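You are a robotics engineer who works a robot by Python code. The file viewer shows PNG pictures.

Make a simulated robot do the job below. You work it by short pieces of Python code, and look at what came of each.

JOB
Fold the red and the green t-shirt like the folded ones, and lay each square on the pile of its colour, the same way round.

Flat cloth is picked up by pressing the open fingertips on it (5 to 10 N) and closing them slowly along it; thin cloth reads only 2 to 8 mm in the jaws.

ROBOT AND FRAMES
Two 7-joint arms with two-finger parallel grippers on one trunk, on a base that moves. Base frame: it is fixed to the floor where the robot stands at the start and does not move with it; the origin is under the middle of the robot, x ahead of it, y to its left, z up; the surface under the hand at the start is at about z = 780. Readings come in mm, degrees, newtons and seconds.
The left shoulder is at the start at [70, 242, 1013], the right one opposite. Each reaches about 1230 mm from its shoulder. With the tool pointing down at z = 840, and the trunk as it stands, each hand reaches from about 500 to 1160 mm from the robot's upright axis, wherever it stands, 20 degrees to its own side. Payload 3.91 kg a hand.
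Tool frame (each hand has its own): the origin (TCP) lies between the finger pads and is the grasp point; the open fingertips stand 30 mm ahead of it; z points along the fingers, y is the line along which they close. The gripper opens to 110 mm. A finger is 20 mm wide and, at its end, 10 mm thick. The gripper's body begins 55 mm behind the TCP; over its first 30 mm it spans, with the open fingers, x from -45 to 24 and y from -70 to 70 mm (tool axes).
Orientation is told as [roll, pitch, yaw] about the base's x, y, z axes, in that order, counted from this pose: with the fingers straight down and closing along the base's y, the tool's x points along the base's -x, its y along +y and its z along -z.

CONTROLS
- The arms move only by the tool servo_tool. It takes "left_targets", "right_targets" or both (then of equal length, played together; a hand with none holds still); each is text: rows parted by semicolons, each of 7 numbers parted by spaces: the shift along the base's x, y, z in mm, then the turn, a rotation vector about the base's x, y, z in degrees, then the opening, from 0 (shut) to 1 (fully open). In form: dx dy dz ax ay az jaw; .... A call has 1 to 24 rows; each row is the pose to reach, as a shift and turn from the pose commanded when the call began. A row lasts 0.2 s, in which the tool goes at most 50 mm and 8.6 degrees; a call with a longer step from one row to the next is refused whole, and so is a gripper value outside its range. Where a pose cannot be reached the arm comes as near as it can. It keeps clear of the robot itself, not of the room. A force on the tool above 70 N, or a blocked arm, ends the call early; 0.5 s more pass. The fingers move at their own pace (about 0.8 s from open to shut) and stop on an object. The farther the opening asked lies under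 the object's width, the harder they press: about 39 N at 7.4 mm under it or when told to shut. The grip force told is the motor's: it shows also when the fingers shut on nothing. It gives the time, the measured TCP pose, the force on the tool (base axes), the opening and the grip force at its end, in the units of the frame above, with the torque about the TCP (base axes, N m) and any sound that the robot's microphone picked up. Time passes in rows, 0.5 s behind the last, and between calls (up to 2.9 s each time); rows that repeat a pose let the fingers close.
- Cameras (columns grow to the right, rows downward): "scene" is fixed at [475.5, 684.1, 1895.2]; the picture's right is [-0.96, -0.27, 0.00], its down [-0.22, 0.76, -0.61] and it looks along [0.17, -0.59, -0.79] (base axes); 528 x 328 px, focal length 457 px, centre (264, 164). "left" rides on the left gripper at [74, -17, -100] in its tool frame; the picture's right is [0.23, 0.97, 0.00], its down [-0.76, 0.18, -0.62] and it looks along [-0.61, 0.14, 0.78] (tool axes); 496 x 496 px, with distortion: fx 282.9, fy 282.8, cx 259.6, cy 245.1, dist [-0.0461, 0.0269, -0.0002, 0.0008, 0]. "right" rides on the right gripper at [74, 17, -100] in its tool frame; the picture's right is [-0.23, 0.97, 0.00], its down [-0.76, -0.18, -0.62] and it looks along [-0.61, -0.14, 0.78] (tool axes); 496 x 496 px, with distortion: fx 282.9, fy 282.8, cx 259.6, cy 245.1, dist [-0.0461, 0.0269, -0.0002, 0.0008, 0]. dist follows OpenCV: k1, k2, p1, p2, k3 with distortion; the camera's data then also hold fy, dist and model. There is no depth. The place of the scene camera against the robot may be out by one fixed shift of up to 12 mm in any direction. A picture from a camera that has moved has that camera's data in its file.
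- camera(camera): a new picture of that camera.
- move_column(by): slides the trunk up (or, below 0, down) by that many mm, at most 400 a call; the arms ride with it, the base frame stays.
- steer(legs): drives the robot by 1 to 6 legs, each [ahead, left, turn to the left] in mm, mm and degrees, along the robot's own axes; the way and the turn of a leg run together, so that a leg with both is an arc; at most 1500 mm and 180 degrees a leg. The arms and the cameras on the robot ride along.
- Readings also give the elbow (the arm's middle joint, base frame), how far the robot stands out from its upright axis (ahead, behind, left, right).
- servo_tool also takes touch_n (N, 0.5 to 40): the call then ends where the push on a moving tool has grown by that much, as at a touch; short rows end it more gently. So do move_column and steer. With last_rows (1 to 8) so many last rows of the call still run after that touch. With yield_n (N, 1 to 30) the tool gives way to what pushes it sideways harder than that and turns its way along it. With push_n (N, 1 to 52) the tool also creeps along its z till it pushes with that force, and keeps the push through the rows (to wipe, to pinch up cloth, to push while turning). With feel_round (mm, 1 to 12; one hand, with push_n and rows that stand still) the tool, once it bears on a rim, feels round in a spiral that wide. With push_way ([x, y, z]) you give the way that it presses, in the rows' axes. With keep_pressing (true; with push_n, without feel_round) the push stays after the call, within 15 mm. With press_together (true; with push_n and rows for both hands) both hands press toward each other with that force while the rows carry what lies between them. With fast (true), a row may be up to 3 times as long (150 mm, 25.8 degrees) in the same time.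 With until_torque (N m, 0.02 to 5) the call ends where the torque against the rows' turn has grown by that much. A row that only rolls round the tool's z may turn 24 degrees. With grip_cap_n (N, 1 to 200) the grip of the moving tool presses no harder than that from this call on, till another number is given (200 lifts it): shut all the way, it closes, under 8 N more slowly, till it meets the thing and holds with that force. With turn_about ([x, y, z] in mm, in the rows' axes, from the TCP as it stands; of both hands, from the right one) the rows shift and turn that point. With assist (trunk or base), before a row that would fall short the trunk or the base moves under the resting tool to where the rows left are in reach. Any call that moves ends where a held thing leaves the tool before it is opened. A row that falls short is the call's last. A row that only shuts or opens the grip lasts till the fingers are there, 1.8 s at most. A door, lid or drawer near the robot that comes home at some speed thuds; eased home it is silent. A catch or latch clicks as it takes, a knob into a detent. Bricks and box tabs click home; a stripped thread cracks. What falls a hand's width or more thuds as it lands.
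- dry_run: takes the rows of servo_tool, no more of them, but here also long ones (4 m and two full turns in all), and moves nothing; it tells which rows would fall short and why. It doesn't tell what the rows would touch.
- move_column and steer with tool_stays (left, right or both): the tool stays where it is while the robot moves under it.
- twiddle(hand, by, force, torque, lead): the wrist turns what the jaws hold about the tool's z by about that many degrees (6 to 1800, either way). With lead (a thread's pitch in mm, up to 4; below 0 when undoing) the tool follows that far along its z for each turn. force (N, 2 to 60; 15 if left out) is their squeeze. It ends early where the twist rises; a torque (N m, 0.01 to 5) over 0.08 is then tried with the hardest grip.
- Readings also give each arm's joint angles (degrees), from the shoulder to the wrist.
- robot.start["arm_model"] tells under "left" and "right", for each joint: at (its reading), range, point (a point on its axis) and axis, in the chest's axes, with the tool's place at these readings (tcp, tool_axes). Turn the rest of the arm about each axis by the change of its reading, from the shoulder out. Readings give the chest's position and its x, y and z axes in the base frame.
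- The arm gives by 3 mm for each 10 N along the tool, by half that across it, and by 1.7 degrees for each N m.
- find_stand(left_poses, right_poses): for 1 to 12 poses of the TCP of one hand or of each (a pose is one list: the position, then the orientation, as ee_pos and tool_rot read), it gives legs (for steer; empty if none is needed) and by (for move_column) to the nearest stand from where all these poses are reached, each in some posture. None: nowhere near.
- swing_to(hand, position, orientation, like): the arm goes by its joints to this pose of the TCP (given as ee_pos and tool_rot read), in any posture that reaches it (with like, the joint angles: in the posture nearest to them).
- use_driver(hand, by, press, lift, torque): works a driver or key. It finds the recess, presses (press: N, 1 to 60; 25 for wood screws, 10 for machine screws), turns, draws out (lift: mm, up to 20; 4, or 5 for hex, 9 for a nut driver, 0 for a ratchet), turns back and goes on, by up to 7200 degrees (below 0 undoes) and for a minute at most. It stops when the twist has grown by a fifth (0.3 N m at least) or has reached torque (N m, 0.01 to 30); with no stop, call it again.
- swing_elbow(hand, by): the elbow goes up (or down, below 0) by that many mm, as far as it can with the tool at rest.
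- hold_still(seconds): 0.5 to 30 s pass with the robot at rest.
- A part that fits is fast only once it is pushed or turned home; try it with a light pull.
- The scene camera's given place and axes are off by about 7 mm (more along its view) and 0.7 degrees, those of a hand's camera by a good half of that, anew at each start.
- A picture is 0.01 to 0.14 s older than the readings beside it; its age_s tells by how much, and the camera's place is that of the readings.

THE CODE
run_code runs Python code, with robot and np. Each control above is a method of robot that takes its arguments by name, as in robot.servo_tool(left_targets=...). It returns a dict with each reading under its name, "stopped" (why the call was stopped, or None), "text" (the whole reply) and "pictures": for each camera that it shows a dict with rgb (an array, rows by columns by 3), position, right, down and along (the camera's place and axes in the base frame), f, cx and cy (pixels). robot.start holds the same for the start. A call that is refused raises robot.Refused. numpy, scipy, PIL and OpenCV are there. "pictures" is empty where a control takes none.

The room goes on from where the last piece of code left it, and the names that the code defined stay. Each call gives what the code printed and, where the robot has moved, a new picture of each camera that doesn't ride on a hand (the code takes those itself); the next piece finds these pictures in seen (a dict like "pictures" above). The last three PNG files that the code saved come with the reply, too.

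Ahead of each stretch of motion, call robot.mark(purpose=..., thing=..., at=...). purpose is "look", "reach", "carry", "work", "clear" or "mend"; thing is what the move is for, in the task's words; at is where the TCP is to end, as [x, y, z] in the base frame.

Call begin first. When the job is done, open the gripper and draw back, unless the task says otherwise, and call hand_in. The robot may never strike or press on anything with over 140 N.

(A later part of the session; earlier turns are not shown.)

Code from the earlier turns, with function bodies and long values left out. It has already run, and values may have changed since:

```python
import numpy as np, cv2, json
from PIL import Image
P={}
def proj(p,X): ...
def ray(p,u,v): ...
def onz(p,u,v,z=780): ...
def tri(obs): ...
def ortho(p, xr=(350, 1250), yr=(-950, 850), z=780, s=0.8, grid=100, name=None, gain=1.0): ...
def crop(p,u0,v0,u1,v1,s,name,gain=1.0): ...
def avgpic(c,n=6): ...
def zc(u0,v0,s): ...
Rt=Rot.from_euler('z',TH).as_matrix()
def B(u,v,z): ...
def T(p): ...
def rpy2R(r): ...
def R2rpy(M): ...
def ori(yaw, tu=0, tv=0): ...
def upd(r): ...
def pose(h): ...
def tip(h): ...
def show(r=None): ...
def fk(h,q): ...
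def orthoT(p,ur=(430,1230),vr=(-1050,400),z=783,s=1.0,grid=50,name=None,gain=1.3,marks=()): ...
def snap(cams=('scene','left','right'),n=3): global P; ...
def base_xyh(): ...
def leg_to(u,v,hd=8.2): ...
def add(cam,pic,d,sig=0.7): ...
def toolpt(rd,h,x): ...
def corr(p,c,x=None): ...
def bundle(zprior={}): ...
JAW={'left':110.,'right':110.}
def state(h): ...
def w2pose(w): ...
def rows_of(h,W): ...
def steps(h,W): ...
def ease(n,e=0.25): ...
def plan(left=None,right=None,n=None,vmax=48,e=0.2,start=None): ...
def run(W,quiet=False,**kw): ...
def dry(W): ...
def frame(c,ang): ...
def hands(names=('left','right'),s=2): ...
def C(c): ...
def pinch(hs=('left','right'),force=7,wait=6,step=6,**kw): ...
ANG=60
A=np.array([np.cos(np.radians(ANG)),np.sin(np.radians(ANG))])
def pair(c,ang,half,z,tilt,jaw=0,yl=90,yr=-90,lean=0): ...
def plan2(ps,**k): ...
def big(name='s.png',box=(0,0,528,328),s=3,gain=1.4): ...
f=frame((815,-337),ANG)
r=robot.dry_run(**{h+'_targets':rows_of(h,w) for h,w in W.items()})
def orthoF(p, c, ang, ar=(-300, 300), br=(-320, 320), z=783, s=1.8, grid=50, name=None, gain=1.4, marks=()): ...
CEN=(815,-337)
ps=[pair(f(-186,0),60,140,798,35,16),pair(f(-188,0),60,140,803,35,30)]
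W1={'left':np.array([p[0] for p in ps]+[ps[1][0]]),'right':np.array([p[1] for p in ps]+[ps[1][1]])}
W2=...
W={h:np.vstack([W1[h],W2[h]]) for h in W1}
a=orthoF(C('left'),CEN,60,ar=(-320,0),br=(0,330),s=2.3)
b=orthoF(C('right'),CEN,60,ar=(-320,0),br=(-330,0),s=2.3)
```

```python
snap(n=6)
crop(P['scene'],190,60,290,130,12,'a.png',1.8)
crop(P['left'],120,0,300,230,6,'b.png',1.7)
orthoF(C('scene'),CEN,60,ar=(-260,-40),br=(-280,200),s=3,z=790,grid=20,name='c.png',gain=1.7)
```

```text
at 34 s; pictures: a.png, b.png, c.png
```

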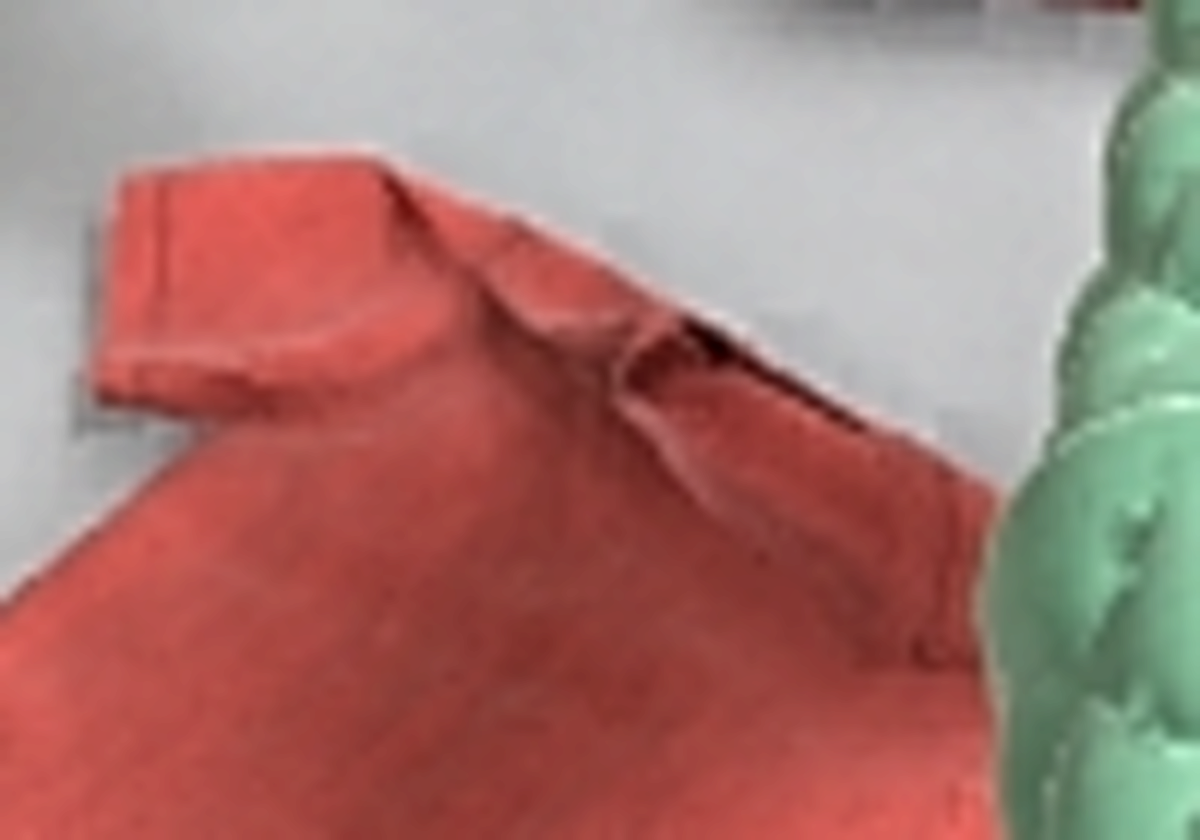

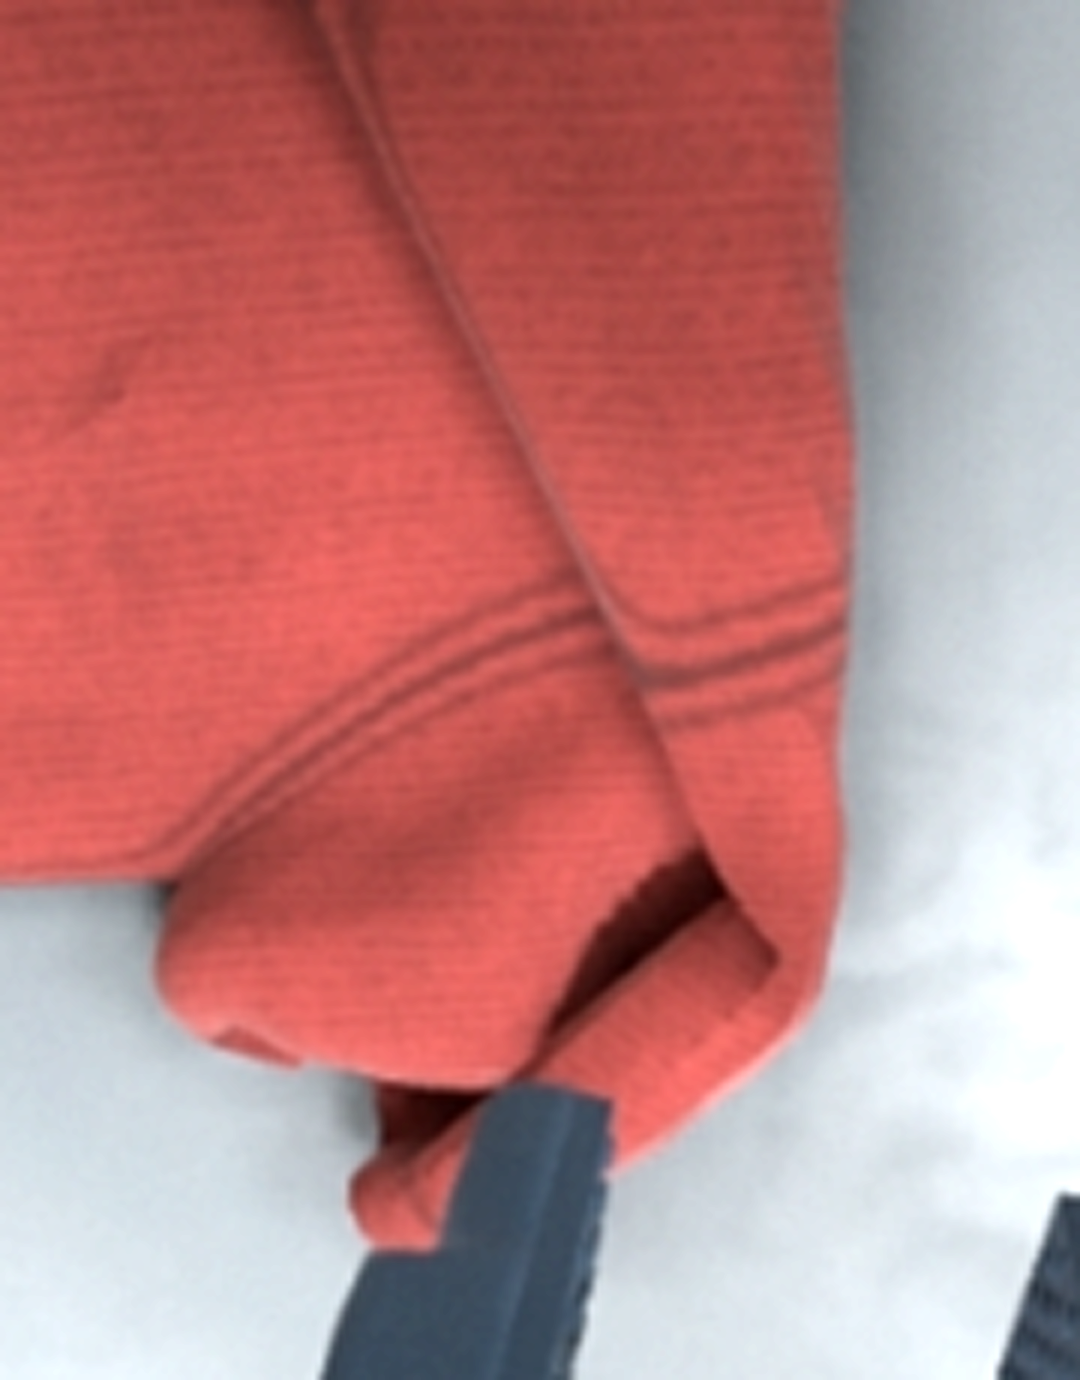

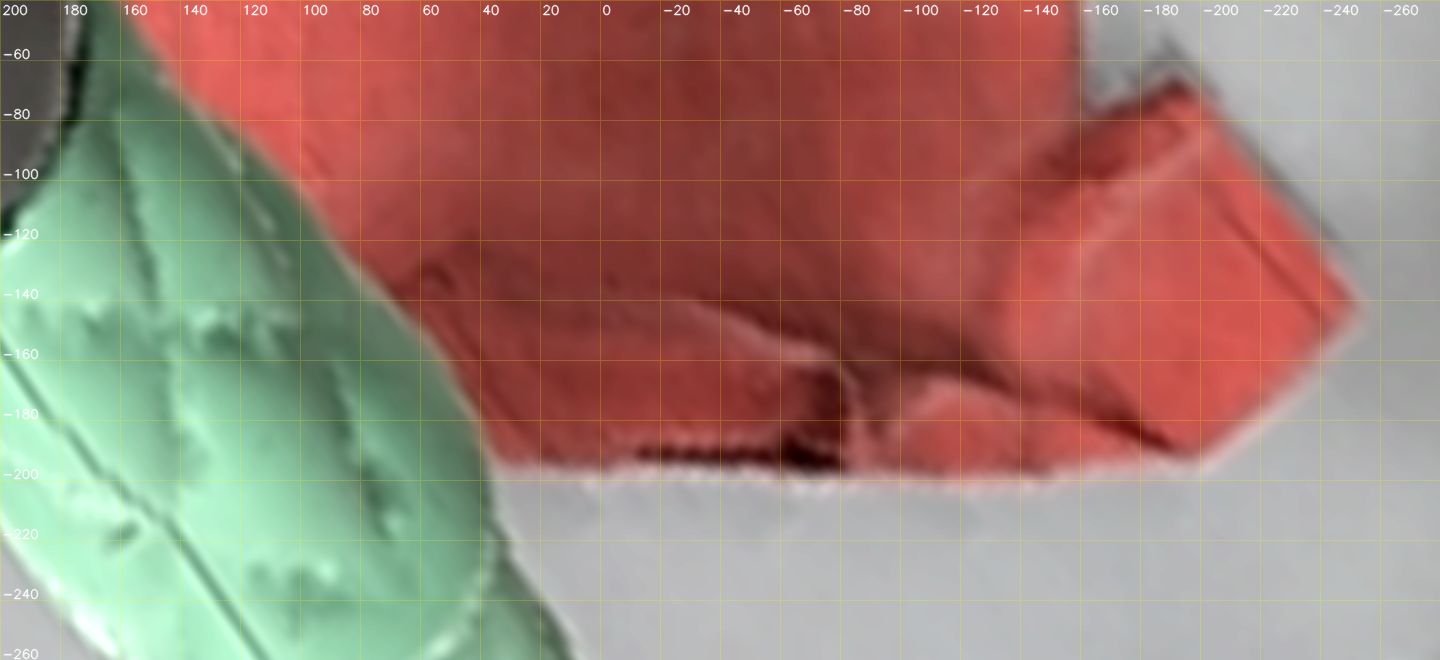

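```python
Wa=plan(left=[[*f(-20,165),915,100,0,0,26],[*f(120,155),880,66,0,0,22],[*f(155,147),850,60,0,0,22]],
        right=[[*f(-130,-90),890,-85,0,0,80],[*f(-85,-12),825,-116,0,0,104],[*f(-95,-3),785.5,-120,0,0,104]],vmax=40)
st={h:Wa[h][-1] for h in Wa}
Wb=plan(right=[[*f(-200,-3),785,-120,0,0,104],[*f(-262,-3),786,-120,0,0,104],[*f(-285,0),805,-120,0,0,104],[*f(-280,20),880,-120,0,0,70]],start=st,vmax=24,e=0.1)
print(len(Wa['left']),len(Wb['right']))
dry({h:Wa[h][1::2] for h in Wa})
robot.mark(purpose='mend',thing='collar of the red t-shirt',at=B(*f(-262,-3),816).round().tolist())
r=run(Wa)
if not r['stopped']: run(Wb)
hands(); orthoF(C('scene'),CEN,60,ar=(-320,220),name='a.png')
```

```text
12 14
every row is in reach
stopped: None t 37.8
left tip(u,v,z) [ 765.5 -130.   850.1] rot [-0.1, 0.3, 68.4] F [-0.3, 0.5, -0.2] gap 23.6 gf 0.1 q [100.0, 46.7, -95.9, 105.7, -83.4, 89.1, -61.4]
right tip(u,v,z) [ 770.1 -421.7  785.3] rot [0.1, -0.1, -111.8] F [-0.1, -0.1, -0.1] gap 102.9 gf 0.0 q [112.3, 31.4, -119.3, 103.2, -75.1, 69.5, 4.5]
  > left joints allow a turn about the tool's z of: [110.0, -230.0]
  > right joints allow a turn about the tool's z of: [180.0, -170.0]
stopped: None t 41.7
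left tip(u,v,z) [ 765.7 -130.7  850.5] rot [0.3, -0.1, 67.9] F [-0.4, 0.4, -0.4] gap 23.6 gf 0.0 q [100.0, 46.5, -96.0, 105.4, -83.5, 89.4, -61.9]
right tip(u,v,z) [ 657.  -569.6  881.1] rot [0.1, 0.3, -111.7] F [0.3, 0.2, -0.2] gap 69.8 gf 0.1 q [124.6, 51.9, -120.7, 120.5, -73.7, 77.4, 1.4]
  > right joints allow a turn about the tool's z of: [180.0, -170.0]
at 42 s; pictures: scene, hands.png, a.png
```

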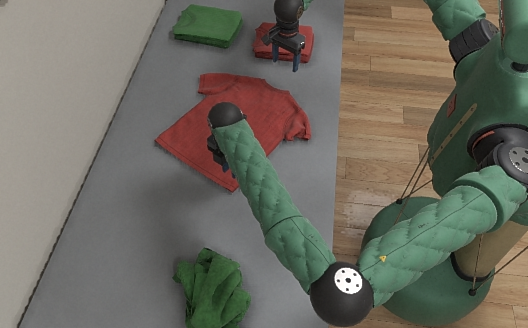

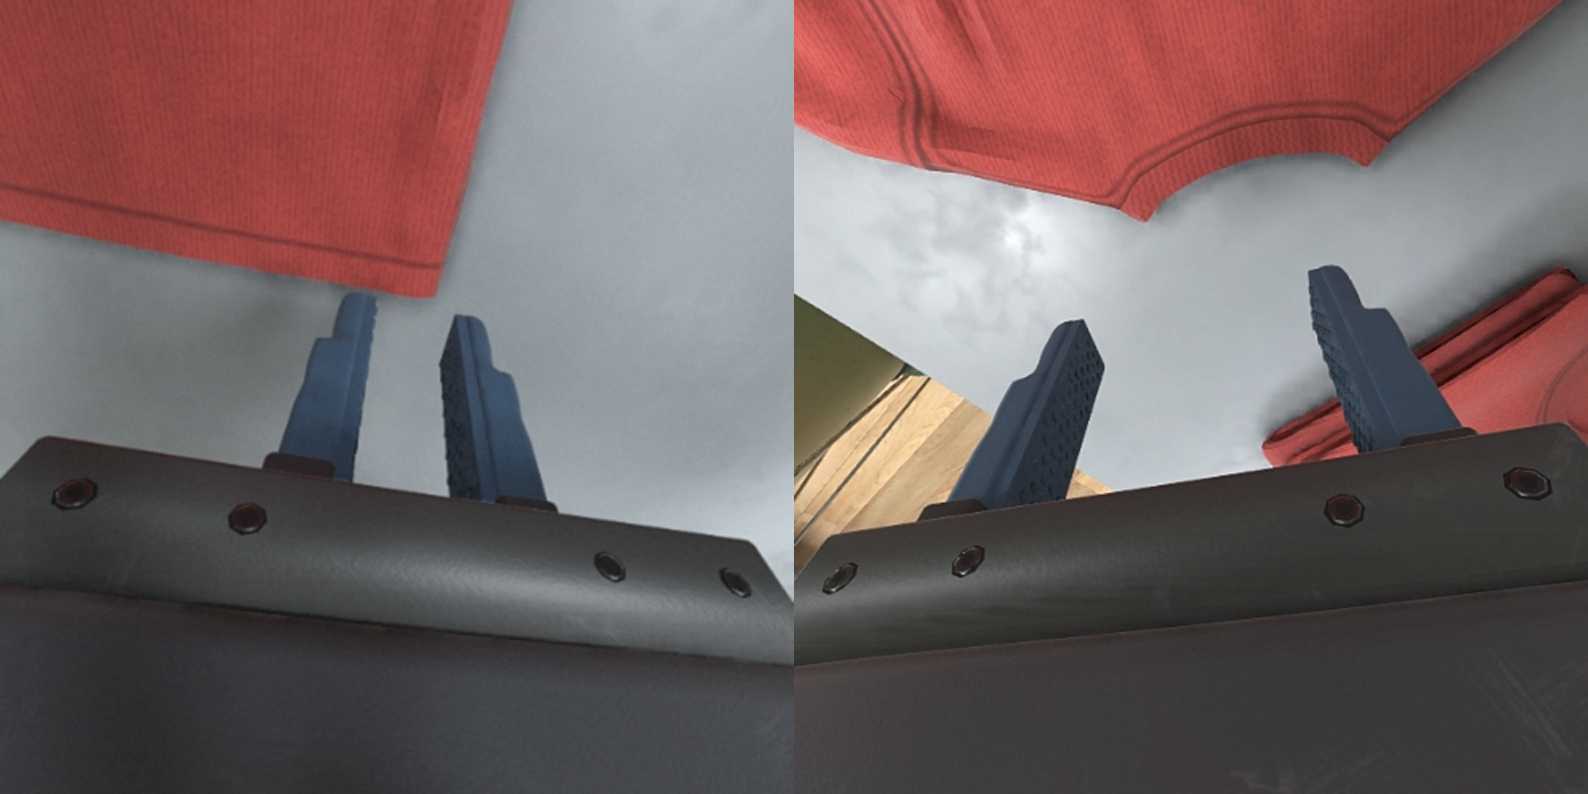

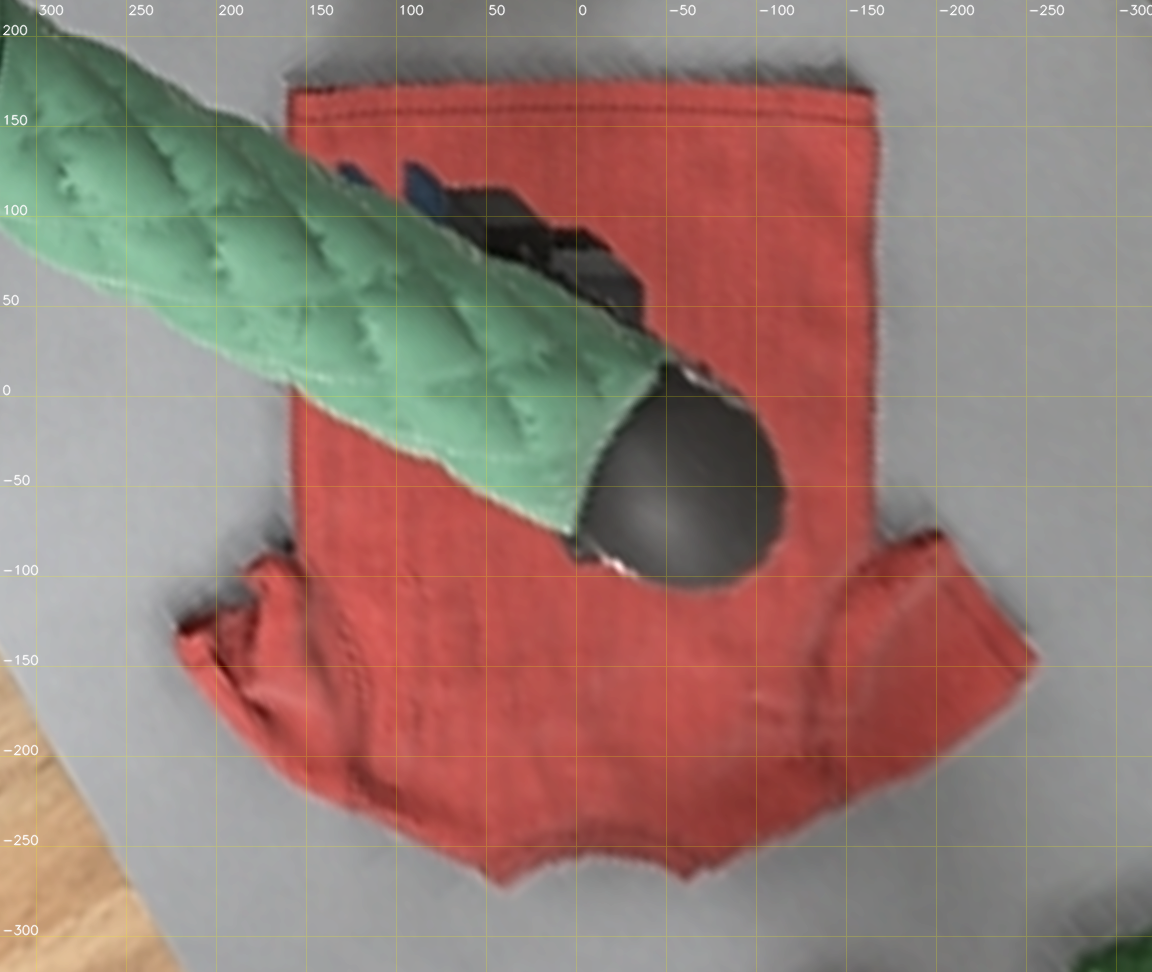

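```python
robot.mark(purpose='reach',thing='near sleeve of the red t-shirt',at=B(*f(-140,195),880).round().tolist())
W=plan(right=[[*f(-150,180),862,-120,0,0,36]],vmax=40)
dry(W); run(W); hands()
a=orthoF(C('right'),CEN,60,ar=(-260,-50),br=(80,280),s=4,z=790,grid=20)
b=orthoF(C('left'),CEN,60,ar=(30,240),br=(40,240),s=4,z=784,grid=20)
Image.fromarray(np.hstack([a,b])).save('a.png')
```

```text
every row is in reach
stopped: None t 44.2
left tip(u,v,z) [ 765.6 -129.6  850.2] rot [0.2, 0.0, 67.9] F [0.0, 0.0, -0.5] gap 23.6 gf 0.0 q [100.1, 46.5, -96.0, 105.5, -83.4, 89.4, -61.9]
right tip(u,v,z) [ 584.5 -376.6  861.8] rot [-0.2, 0.0, -111.7] F [0.0, 0.1, 0.2] gap 35.6 gf 0.0 q [122.2, 32.8, -116.0, 125.2, -71.6, 69.4, 23.1]
  > right joints allow a turn about the tool's z of: [170.0, -200.0]
at 44 s; pictures: scene, hands.png, a.png
```

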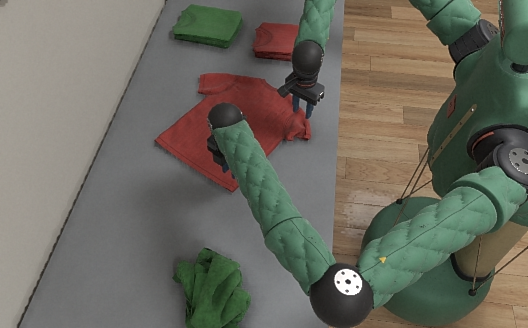

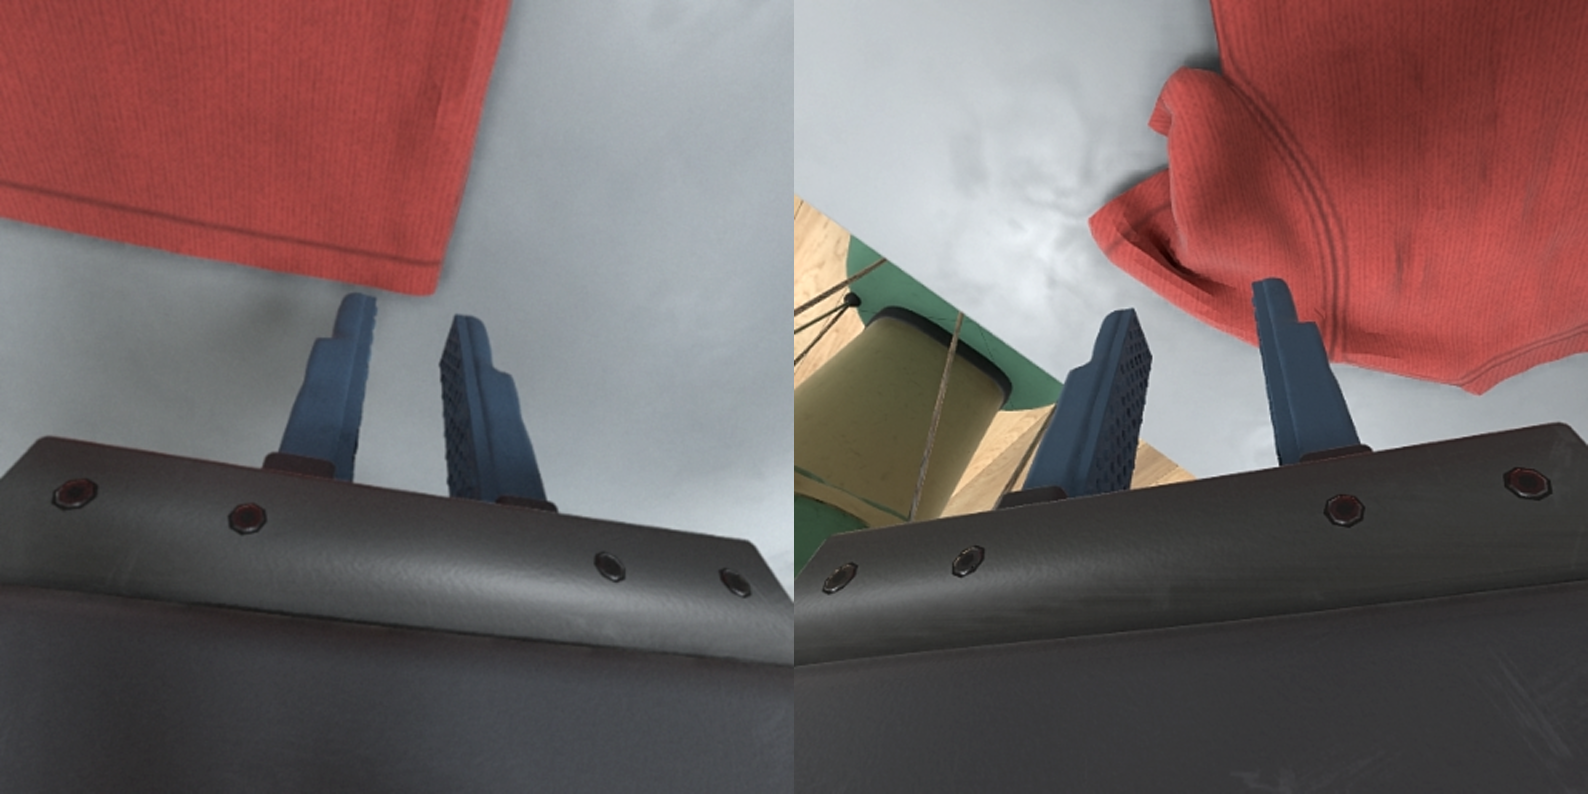

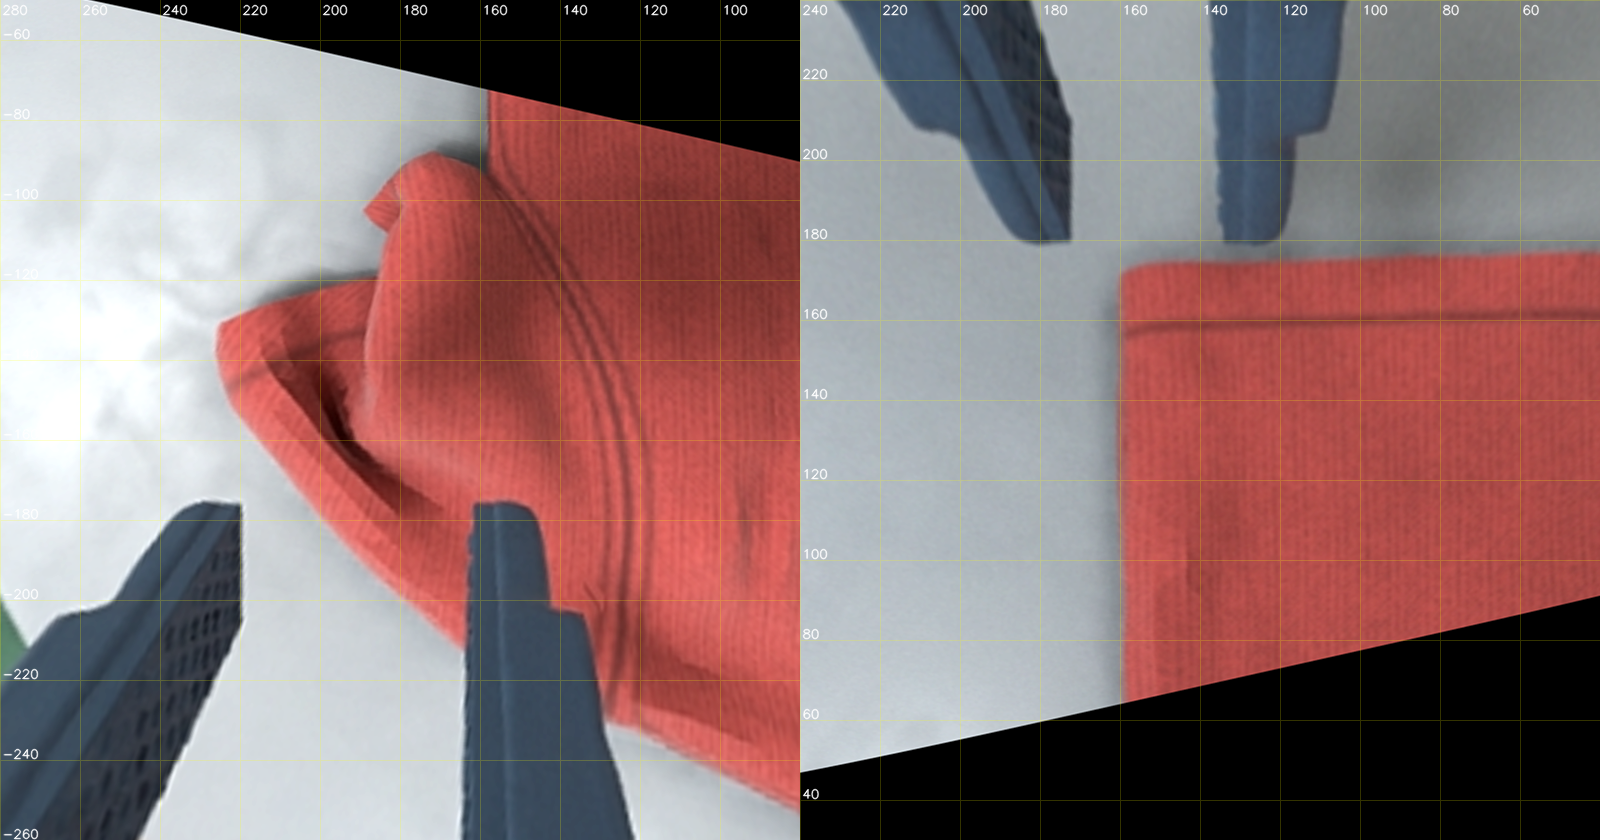

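```python
def extra(r):
    for ln in r['text'].split('\n'):
        if not any(ln.startswith(x) for x in('t:','left_','right_','trunk','robot x','stands','chest','left joints','right joints')): print('  >',ln)
def pinch(dirs,force=6,wait=3,step=4,endgap=3.4,last_from=10,**kw):
    """dirs: hand -> unit (u,v) way that the hand drifts while shutting (zero: shut about the middle)"""
    g0=max(JAW[h] for h in dirs); n=max(1,int(np.ceil((g0-last_from)/step)))
    tg={}
    for h,d in dirs.items():
        js=[JAW[h]]*wait+list(np.linspace(JAW[h],last_from,n+1)[1:])+[0,0]
        rows=[]
        for j in js:
            s=B(*(np.array(d,float)*(JAW[h]-max(j,endgap))/2),0)
            rows.append(f'{s[0]:.2f} {s[1]:.2f} 0 0 0 0 {j/110:.4f}')
        tg[h+'_targets']='; '.join(rows)
    r=upd(robot.servo_tool(**tg,push_n=force,**kw))
    for h in dirs: JAW[h]=0.
    show(r); extra(r); return r
Bv=np.array([-A[1],A[0]])
def loc(h,c=None,ang=None):
    c=CEN if c is None else c; ang=ANG if ang is None else ang
    d=tip(h)[:2]-c; a=np.array([np.cos(np.radians(ang)),np.sin(np.radians(ang))])
    return np.array([d@a,d@[-a[1],a[0]],tip(h)[2]]).round(1)
robot.mark(purpose='reach',thing='near side of the red t-shirt',at=B(*f(-143,207),812).round().tolist())
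W=plan(left=[[*f(158,143),812,60,0,0,22],[*f(158,143),786,60,0,0,22]],right=[[*f(-143,206),820,-120,0,0,24],[*f(-143,207),787,-120,0,0,24]],vmax=25)
run(W); print(loc('left'),loc('right'))
pinch({'left':-Bv,'right':-Bv}); print(loc('left'),loc('right')); hands()
```

```text
stopped: None t 46.1
left tip(u,v,z) [ 769.9 -128.8  786. ] rot [-0.2, 0.1, 68.4] F [0.1, 0.2, -0.2] gap 21.7 gf 0.1 q [96.6, 46.5, -98.4, 105.4, -87.1, 84.9, -61.5]
right tip(u,v,z) [ 563.9 -357.4  787.1] rot [-0.2, 0.0, -111.8] F [-0.1, 0.0, 0.2] gap 24.8 gf 0.1 q [117.7, 29.0, -119.4, 127.2, -78.9, 64.1, 29.6]
  > left joints allow a turn about the tool's z of: [110.0, -230.0]
  > right joints allow a turn about the tool's z of: [160.0, -200.0]
[157.7 143.2 786. ] [-143.3  207.2  787.1]
stopped: None t 48.1
left tip(u,v,z) [ 777.6 -133.   782.3] rot [-0.5, 0.0, 68.4] F [-1.8, 0.8, 6.2] gap 0.0 gf 1.5 q [96.1, 45.7, -98.3, 104.3, -87.5, 84.5, -61.8]
right tip(u,v,z) [ 573.1 -361.6  782.9] rot [0.2, -0.1, -112.1] F [-1.8, 0.7, 6.5] gap 2.8 gf 30.3 q [117.3, 29.3, -119.8, 126.3, -79.4, 64.2, 29.0]
[158.  134.4 782.3] [-142.3  197.2  782.9]
at 48 s; pictures: scene, hands.png
```

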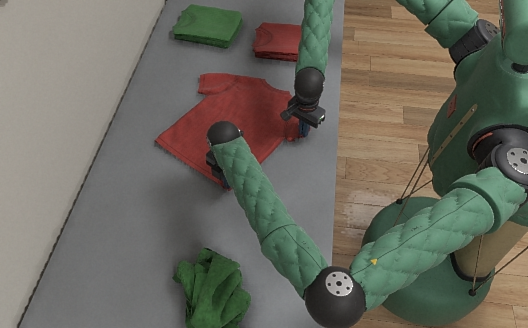

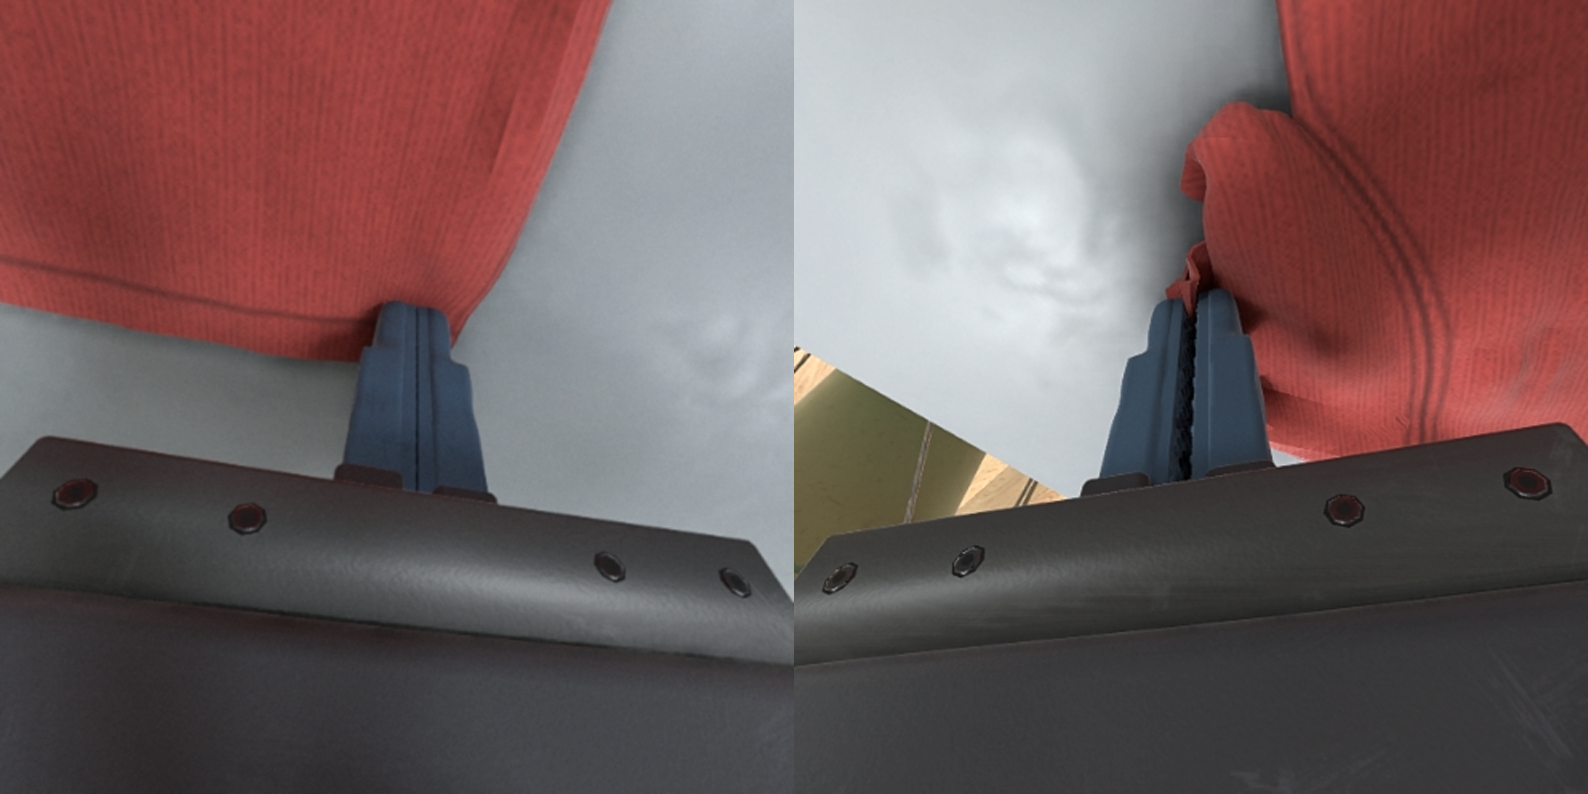

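```python
robot.mark(purpose='mend',thing='hem corner of the red t-shirt',at=B(*f(157,131),822).round().tolist())
W={'left':np.array([[*f(158,134),792,60,0,0,0],[*f(157,132),795,60,0,0,34],[*f(157,131),793,60,0,0,34]])}
run(W); print(loc('left')); hands()
orthoF(C('left'),CEN,60,ar=(80,220),br=(60,220),s=5,z=784,grid=20,name='a.png')
```

```text
stopped: None t 49.0
left tip(u,v,z) [ 780.5 -136.2  789.9] rot [0.2, 0.0, 68.4] F [-0.1, 0.5, -0.4] gap 34.1 gf 0.1 q [96.4, 45.0, -97.9, 103.5, -86.7, 85.7, -61.9]
right tip(u,v,z) [ 573.3 -361.6  782.9] rot [0.2, -0.1, -112.1] F [-1.8, 0.7, 6.6] gap 2.8 gf 30.4 q [117.3, 29.3, -119.8, 126.4, -79.5, 64.2, 29.1]
  > left joints allow a turn about the tool's z of: [100.0, -230.0]
[156.7 130.3 789.9]
at 49 s; pictures: scene, hands.png, a.png
```

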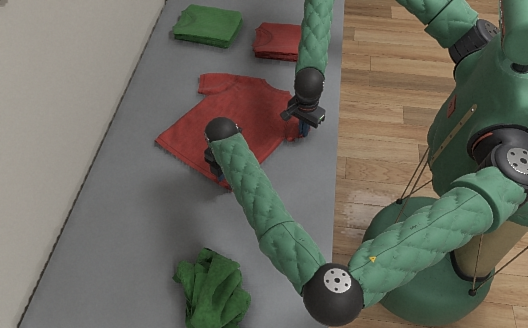

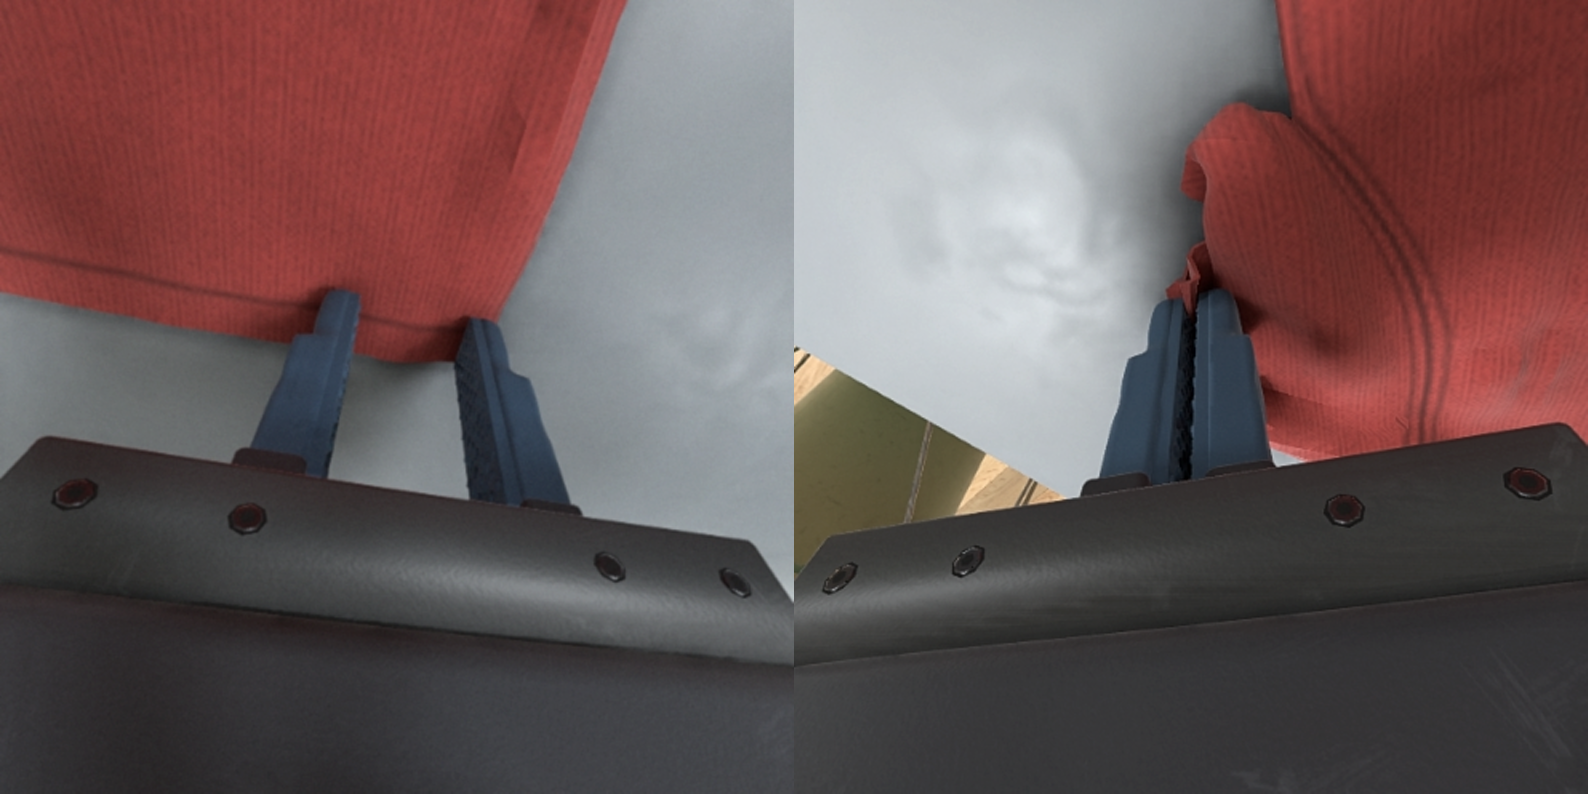

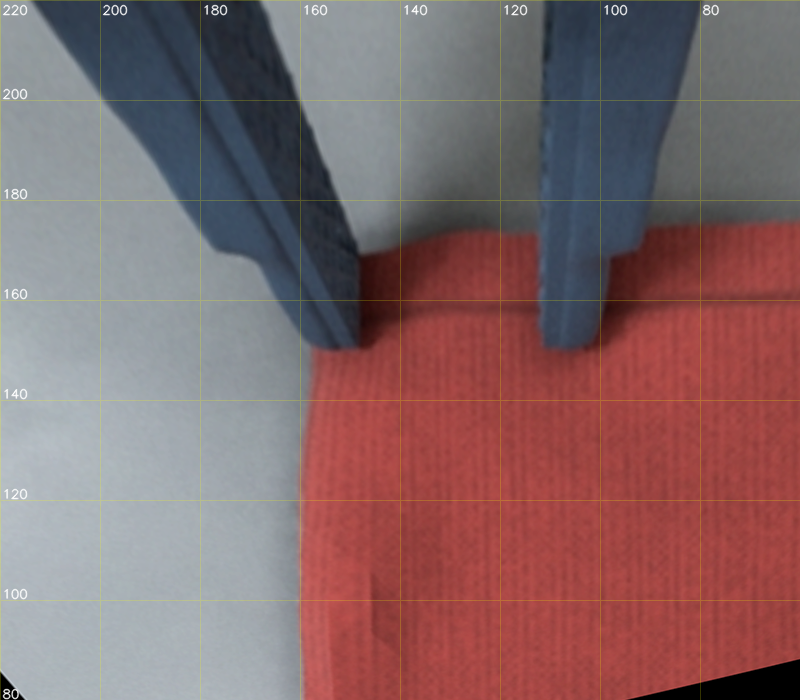

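```python
pinch({'left':-Bv*0.6},force=7,wait=5,step=4); print(loc('left'),loc('right')); hands()
```

```text
stopped: None t 51.9
left tip(u,v,z) [ 787.9 -140.9  782.4] rot [0.2, 0.0, 68.2] F [-1.7, 0.7, 6.3] gap 3.4 gf 17.5 q [95.7, 44.1, -97.9, 102.3, -87.2, 85.3, -62.4]
right tip(u,v,z) [ 573.3 -361.6  782.9] rot [0.2, -0.1, -112.1] F [-1.4, 0.2, 6.6] gap 2.8 gf 30.9 q [117.3, 29.3, -119.8, 126.3, -79.5, 64.2, 29.0]
[156.3 121.6 782.4] [-142.2  197.   782.9]
at 52 s; pictures: scene, hands.png
```

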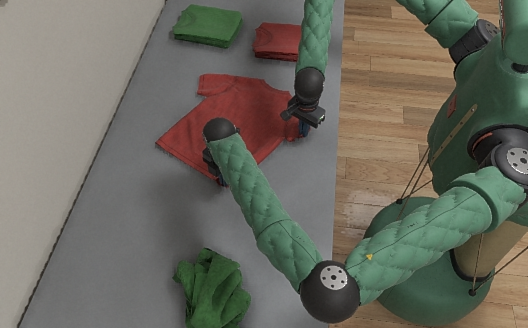

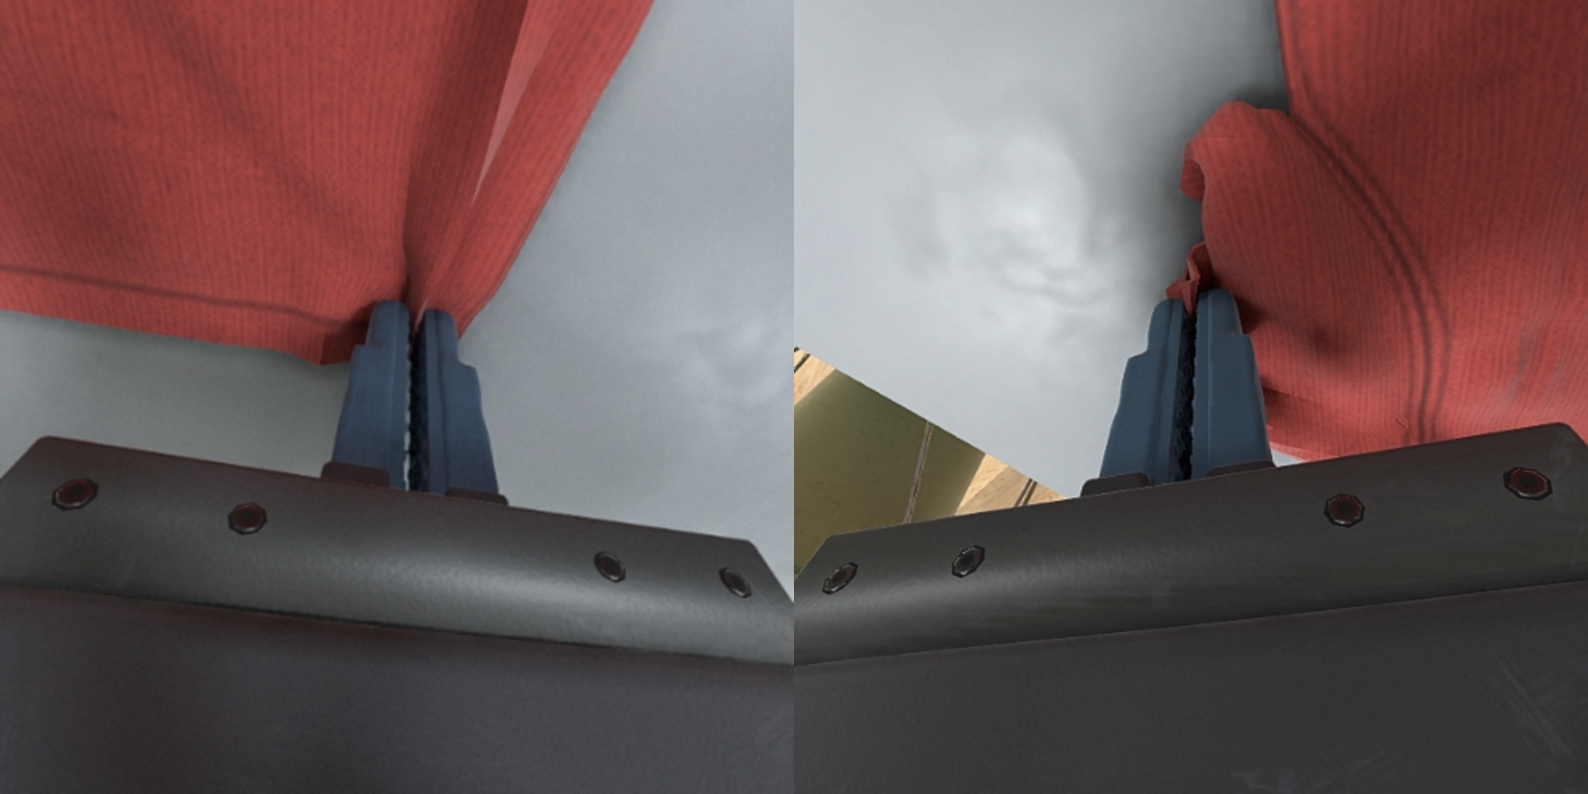

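```python
def arc(h,a1,b1,z1,hgt,bf,yaw1=None,tilt=0,sgn=1,n=14,r0=None,c=None,ang=None):
    """fold across b: from the present place over the line b=bf to (a1,b1,z1)"""
    c=CEN if c is None else c; ang=ANG if ang is None else ang
    g=frame(c,ang); bv=g(0,1)-g(0,0)
    a0,b0,z0=loc(h,c,ang); s0=state(h); yaw1=s0[3] if yaw1 is None else yaw1
    out=[]
    for t in ease(n,0.15):
        ph=np.pi*t; mid=(b0+b1)/2; r=(b0-b1)/2
        b=mid+r*np.cos(ph)
        if r0 is not None: b+=r0*np.sin(np.pi*min(1,t/0.6))**1*(1-t)
        z=z0+(z1-z0)*t+hgt*np.sin(ph)
        out.append([*g(a0+(a1-a0)*min(1,2*t),b),z,s0[3]+(yaw1-s0[3])*t,*(sgn*tilt*t*bv),0])
    return np.array(out)
W={'left':arc('left',158,63,793,26,87,tilt=10),'right':arc('right',-150,-47,795,118,84,tilt=10,r0=22)}
print([steps(h,W[h]) for h in W]); print(np.linalg.norm(W['left'][:,:3]-W['right'][:,:3],axis=1).round())
r=dry(W)
if 'every row' in r['text']:
    robot.mark(purpose='work',thing='near side of the red t-shirt (fold)',at=w2pose(W['right'][-1])[0].round().tolist())
    run(W); print(loc('left'),loc('right')); hands(); orthoF(C('scene'),CEN,60,ar=(-320,220),z=786,name='a.png')
```

```text
[(np.float64(7.945262748981036), np.float64(0.8011070230916324)), (np.float64(35.95455039125151), np.float64(0.8011070230916331))]
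[309. 312. 315. 317. 318. 320. 322. 323. 325. 326. 327. 327. 327. 327.]
every row is in reach
stopped: None t 55.7
left tip(u,v,z) [ 839.6 -167.9  789.7] rot [9.9, -0.2, 68.2] F [-0.4, -0.3, 0.4] gap 3.4 gf 17.5 q [96.1, 35.0, -98.5, 88.7, -81.7, 93.9, -67.0]
right tip(u,v,z) [ 780.6 -491.6  792.9] rot [-10.2, -0.3, -112.1] F [0.0, 0.3, 1.4] gap 2.8 gf 29.9 q [110.3, 38.0, -117.5, 98.7, -66.0, 74.6, -7.4]
  > left joints allow a turn about the tool's z of: [100.0, -240.0]
  > right joints allow a turn about the tool's z of: [190.0, -160.0]
[158.8  63.3 789.7] [-151.1  -47.5  792.9]
at 56 s; pictures: scene, hands.png, a.png
```

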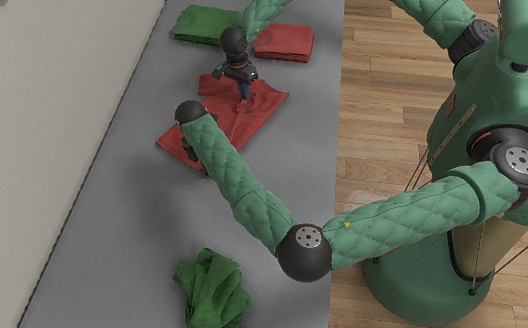

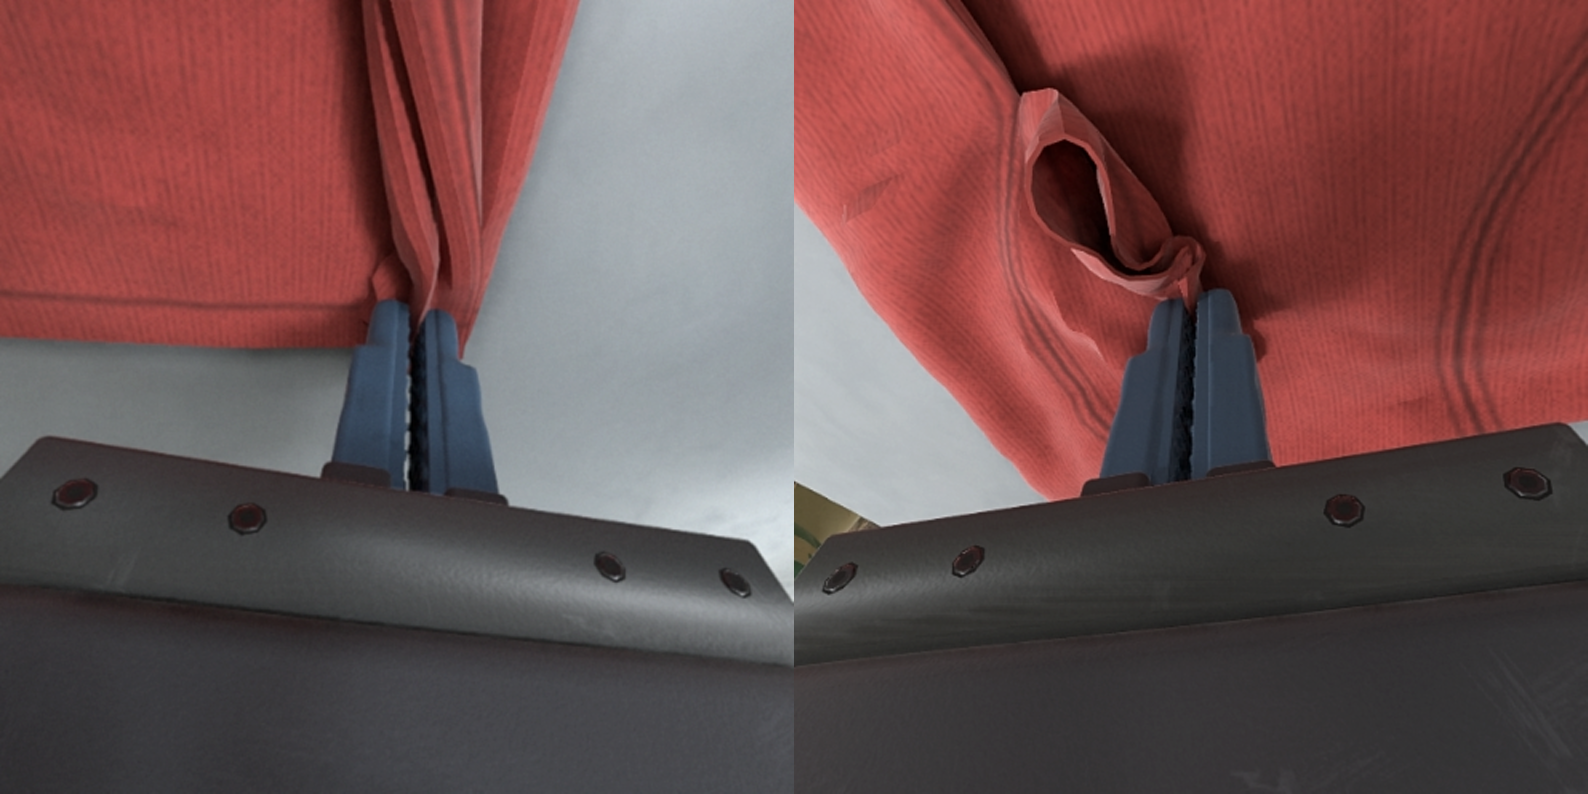

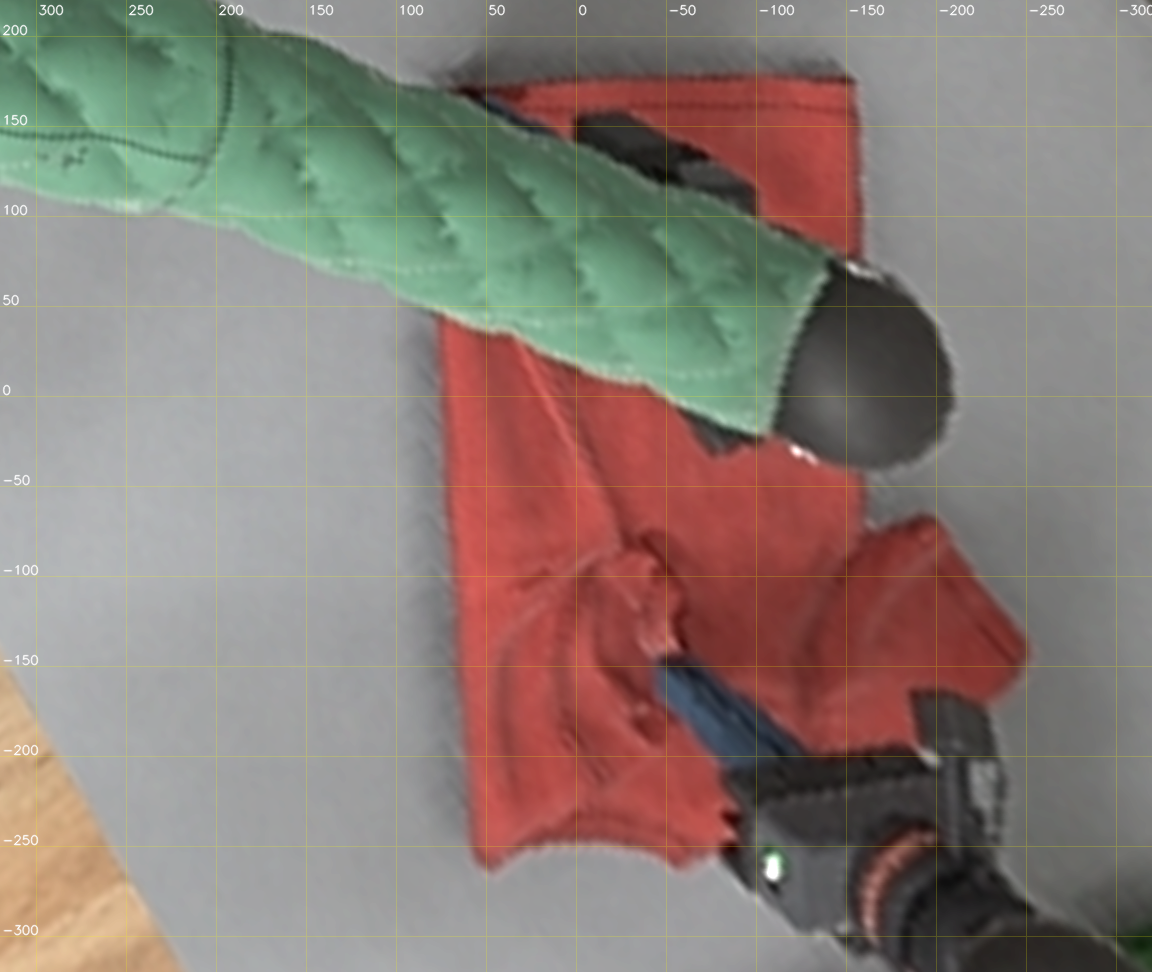

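```python
a=orthoF(C('left'),CEN,60,ar=(60,220),br=(-20,160),s=4.4,z=787,grid=20)
b=orthoF(C('right'),CEN,60,ar=(-240,-80),br=(-90,90),s=4.4,z=790,grid=20)
Image.fromarray(np.hstack([a,b])).save('a.png')
big(box=(140,20,330,200),s=7,gain=1.6)
```

```text
at 56 s; pictures: a.png, s.png
```

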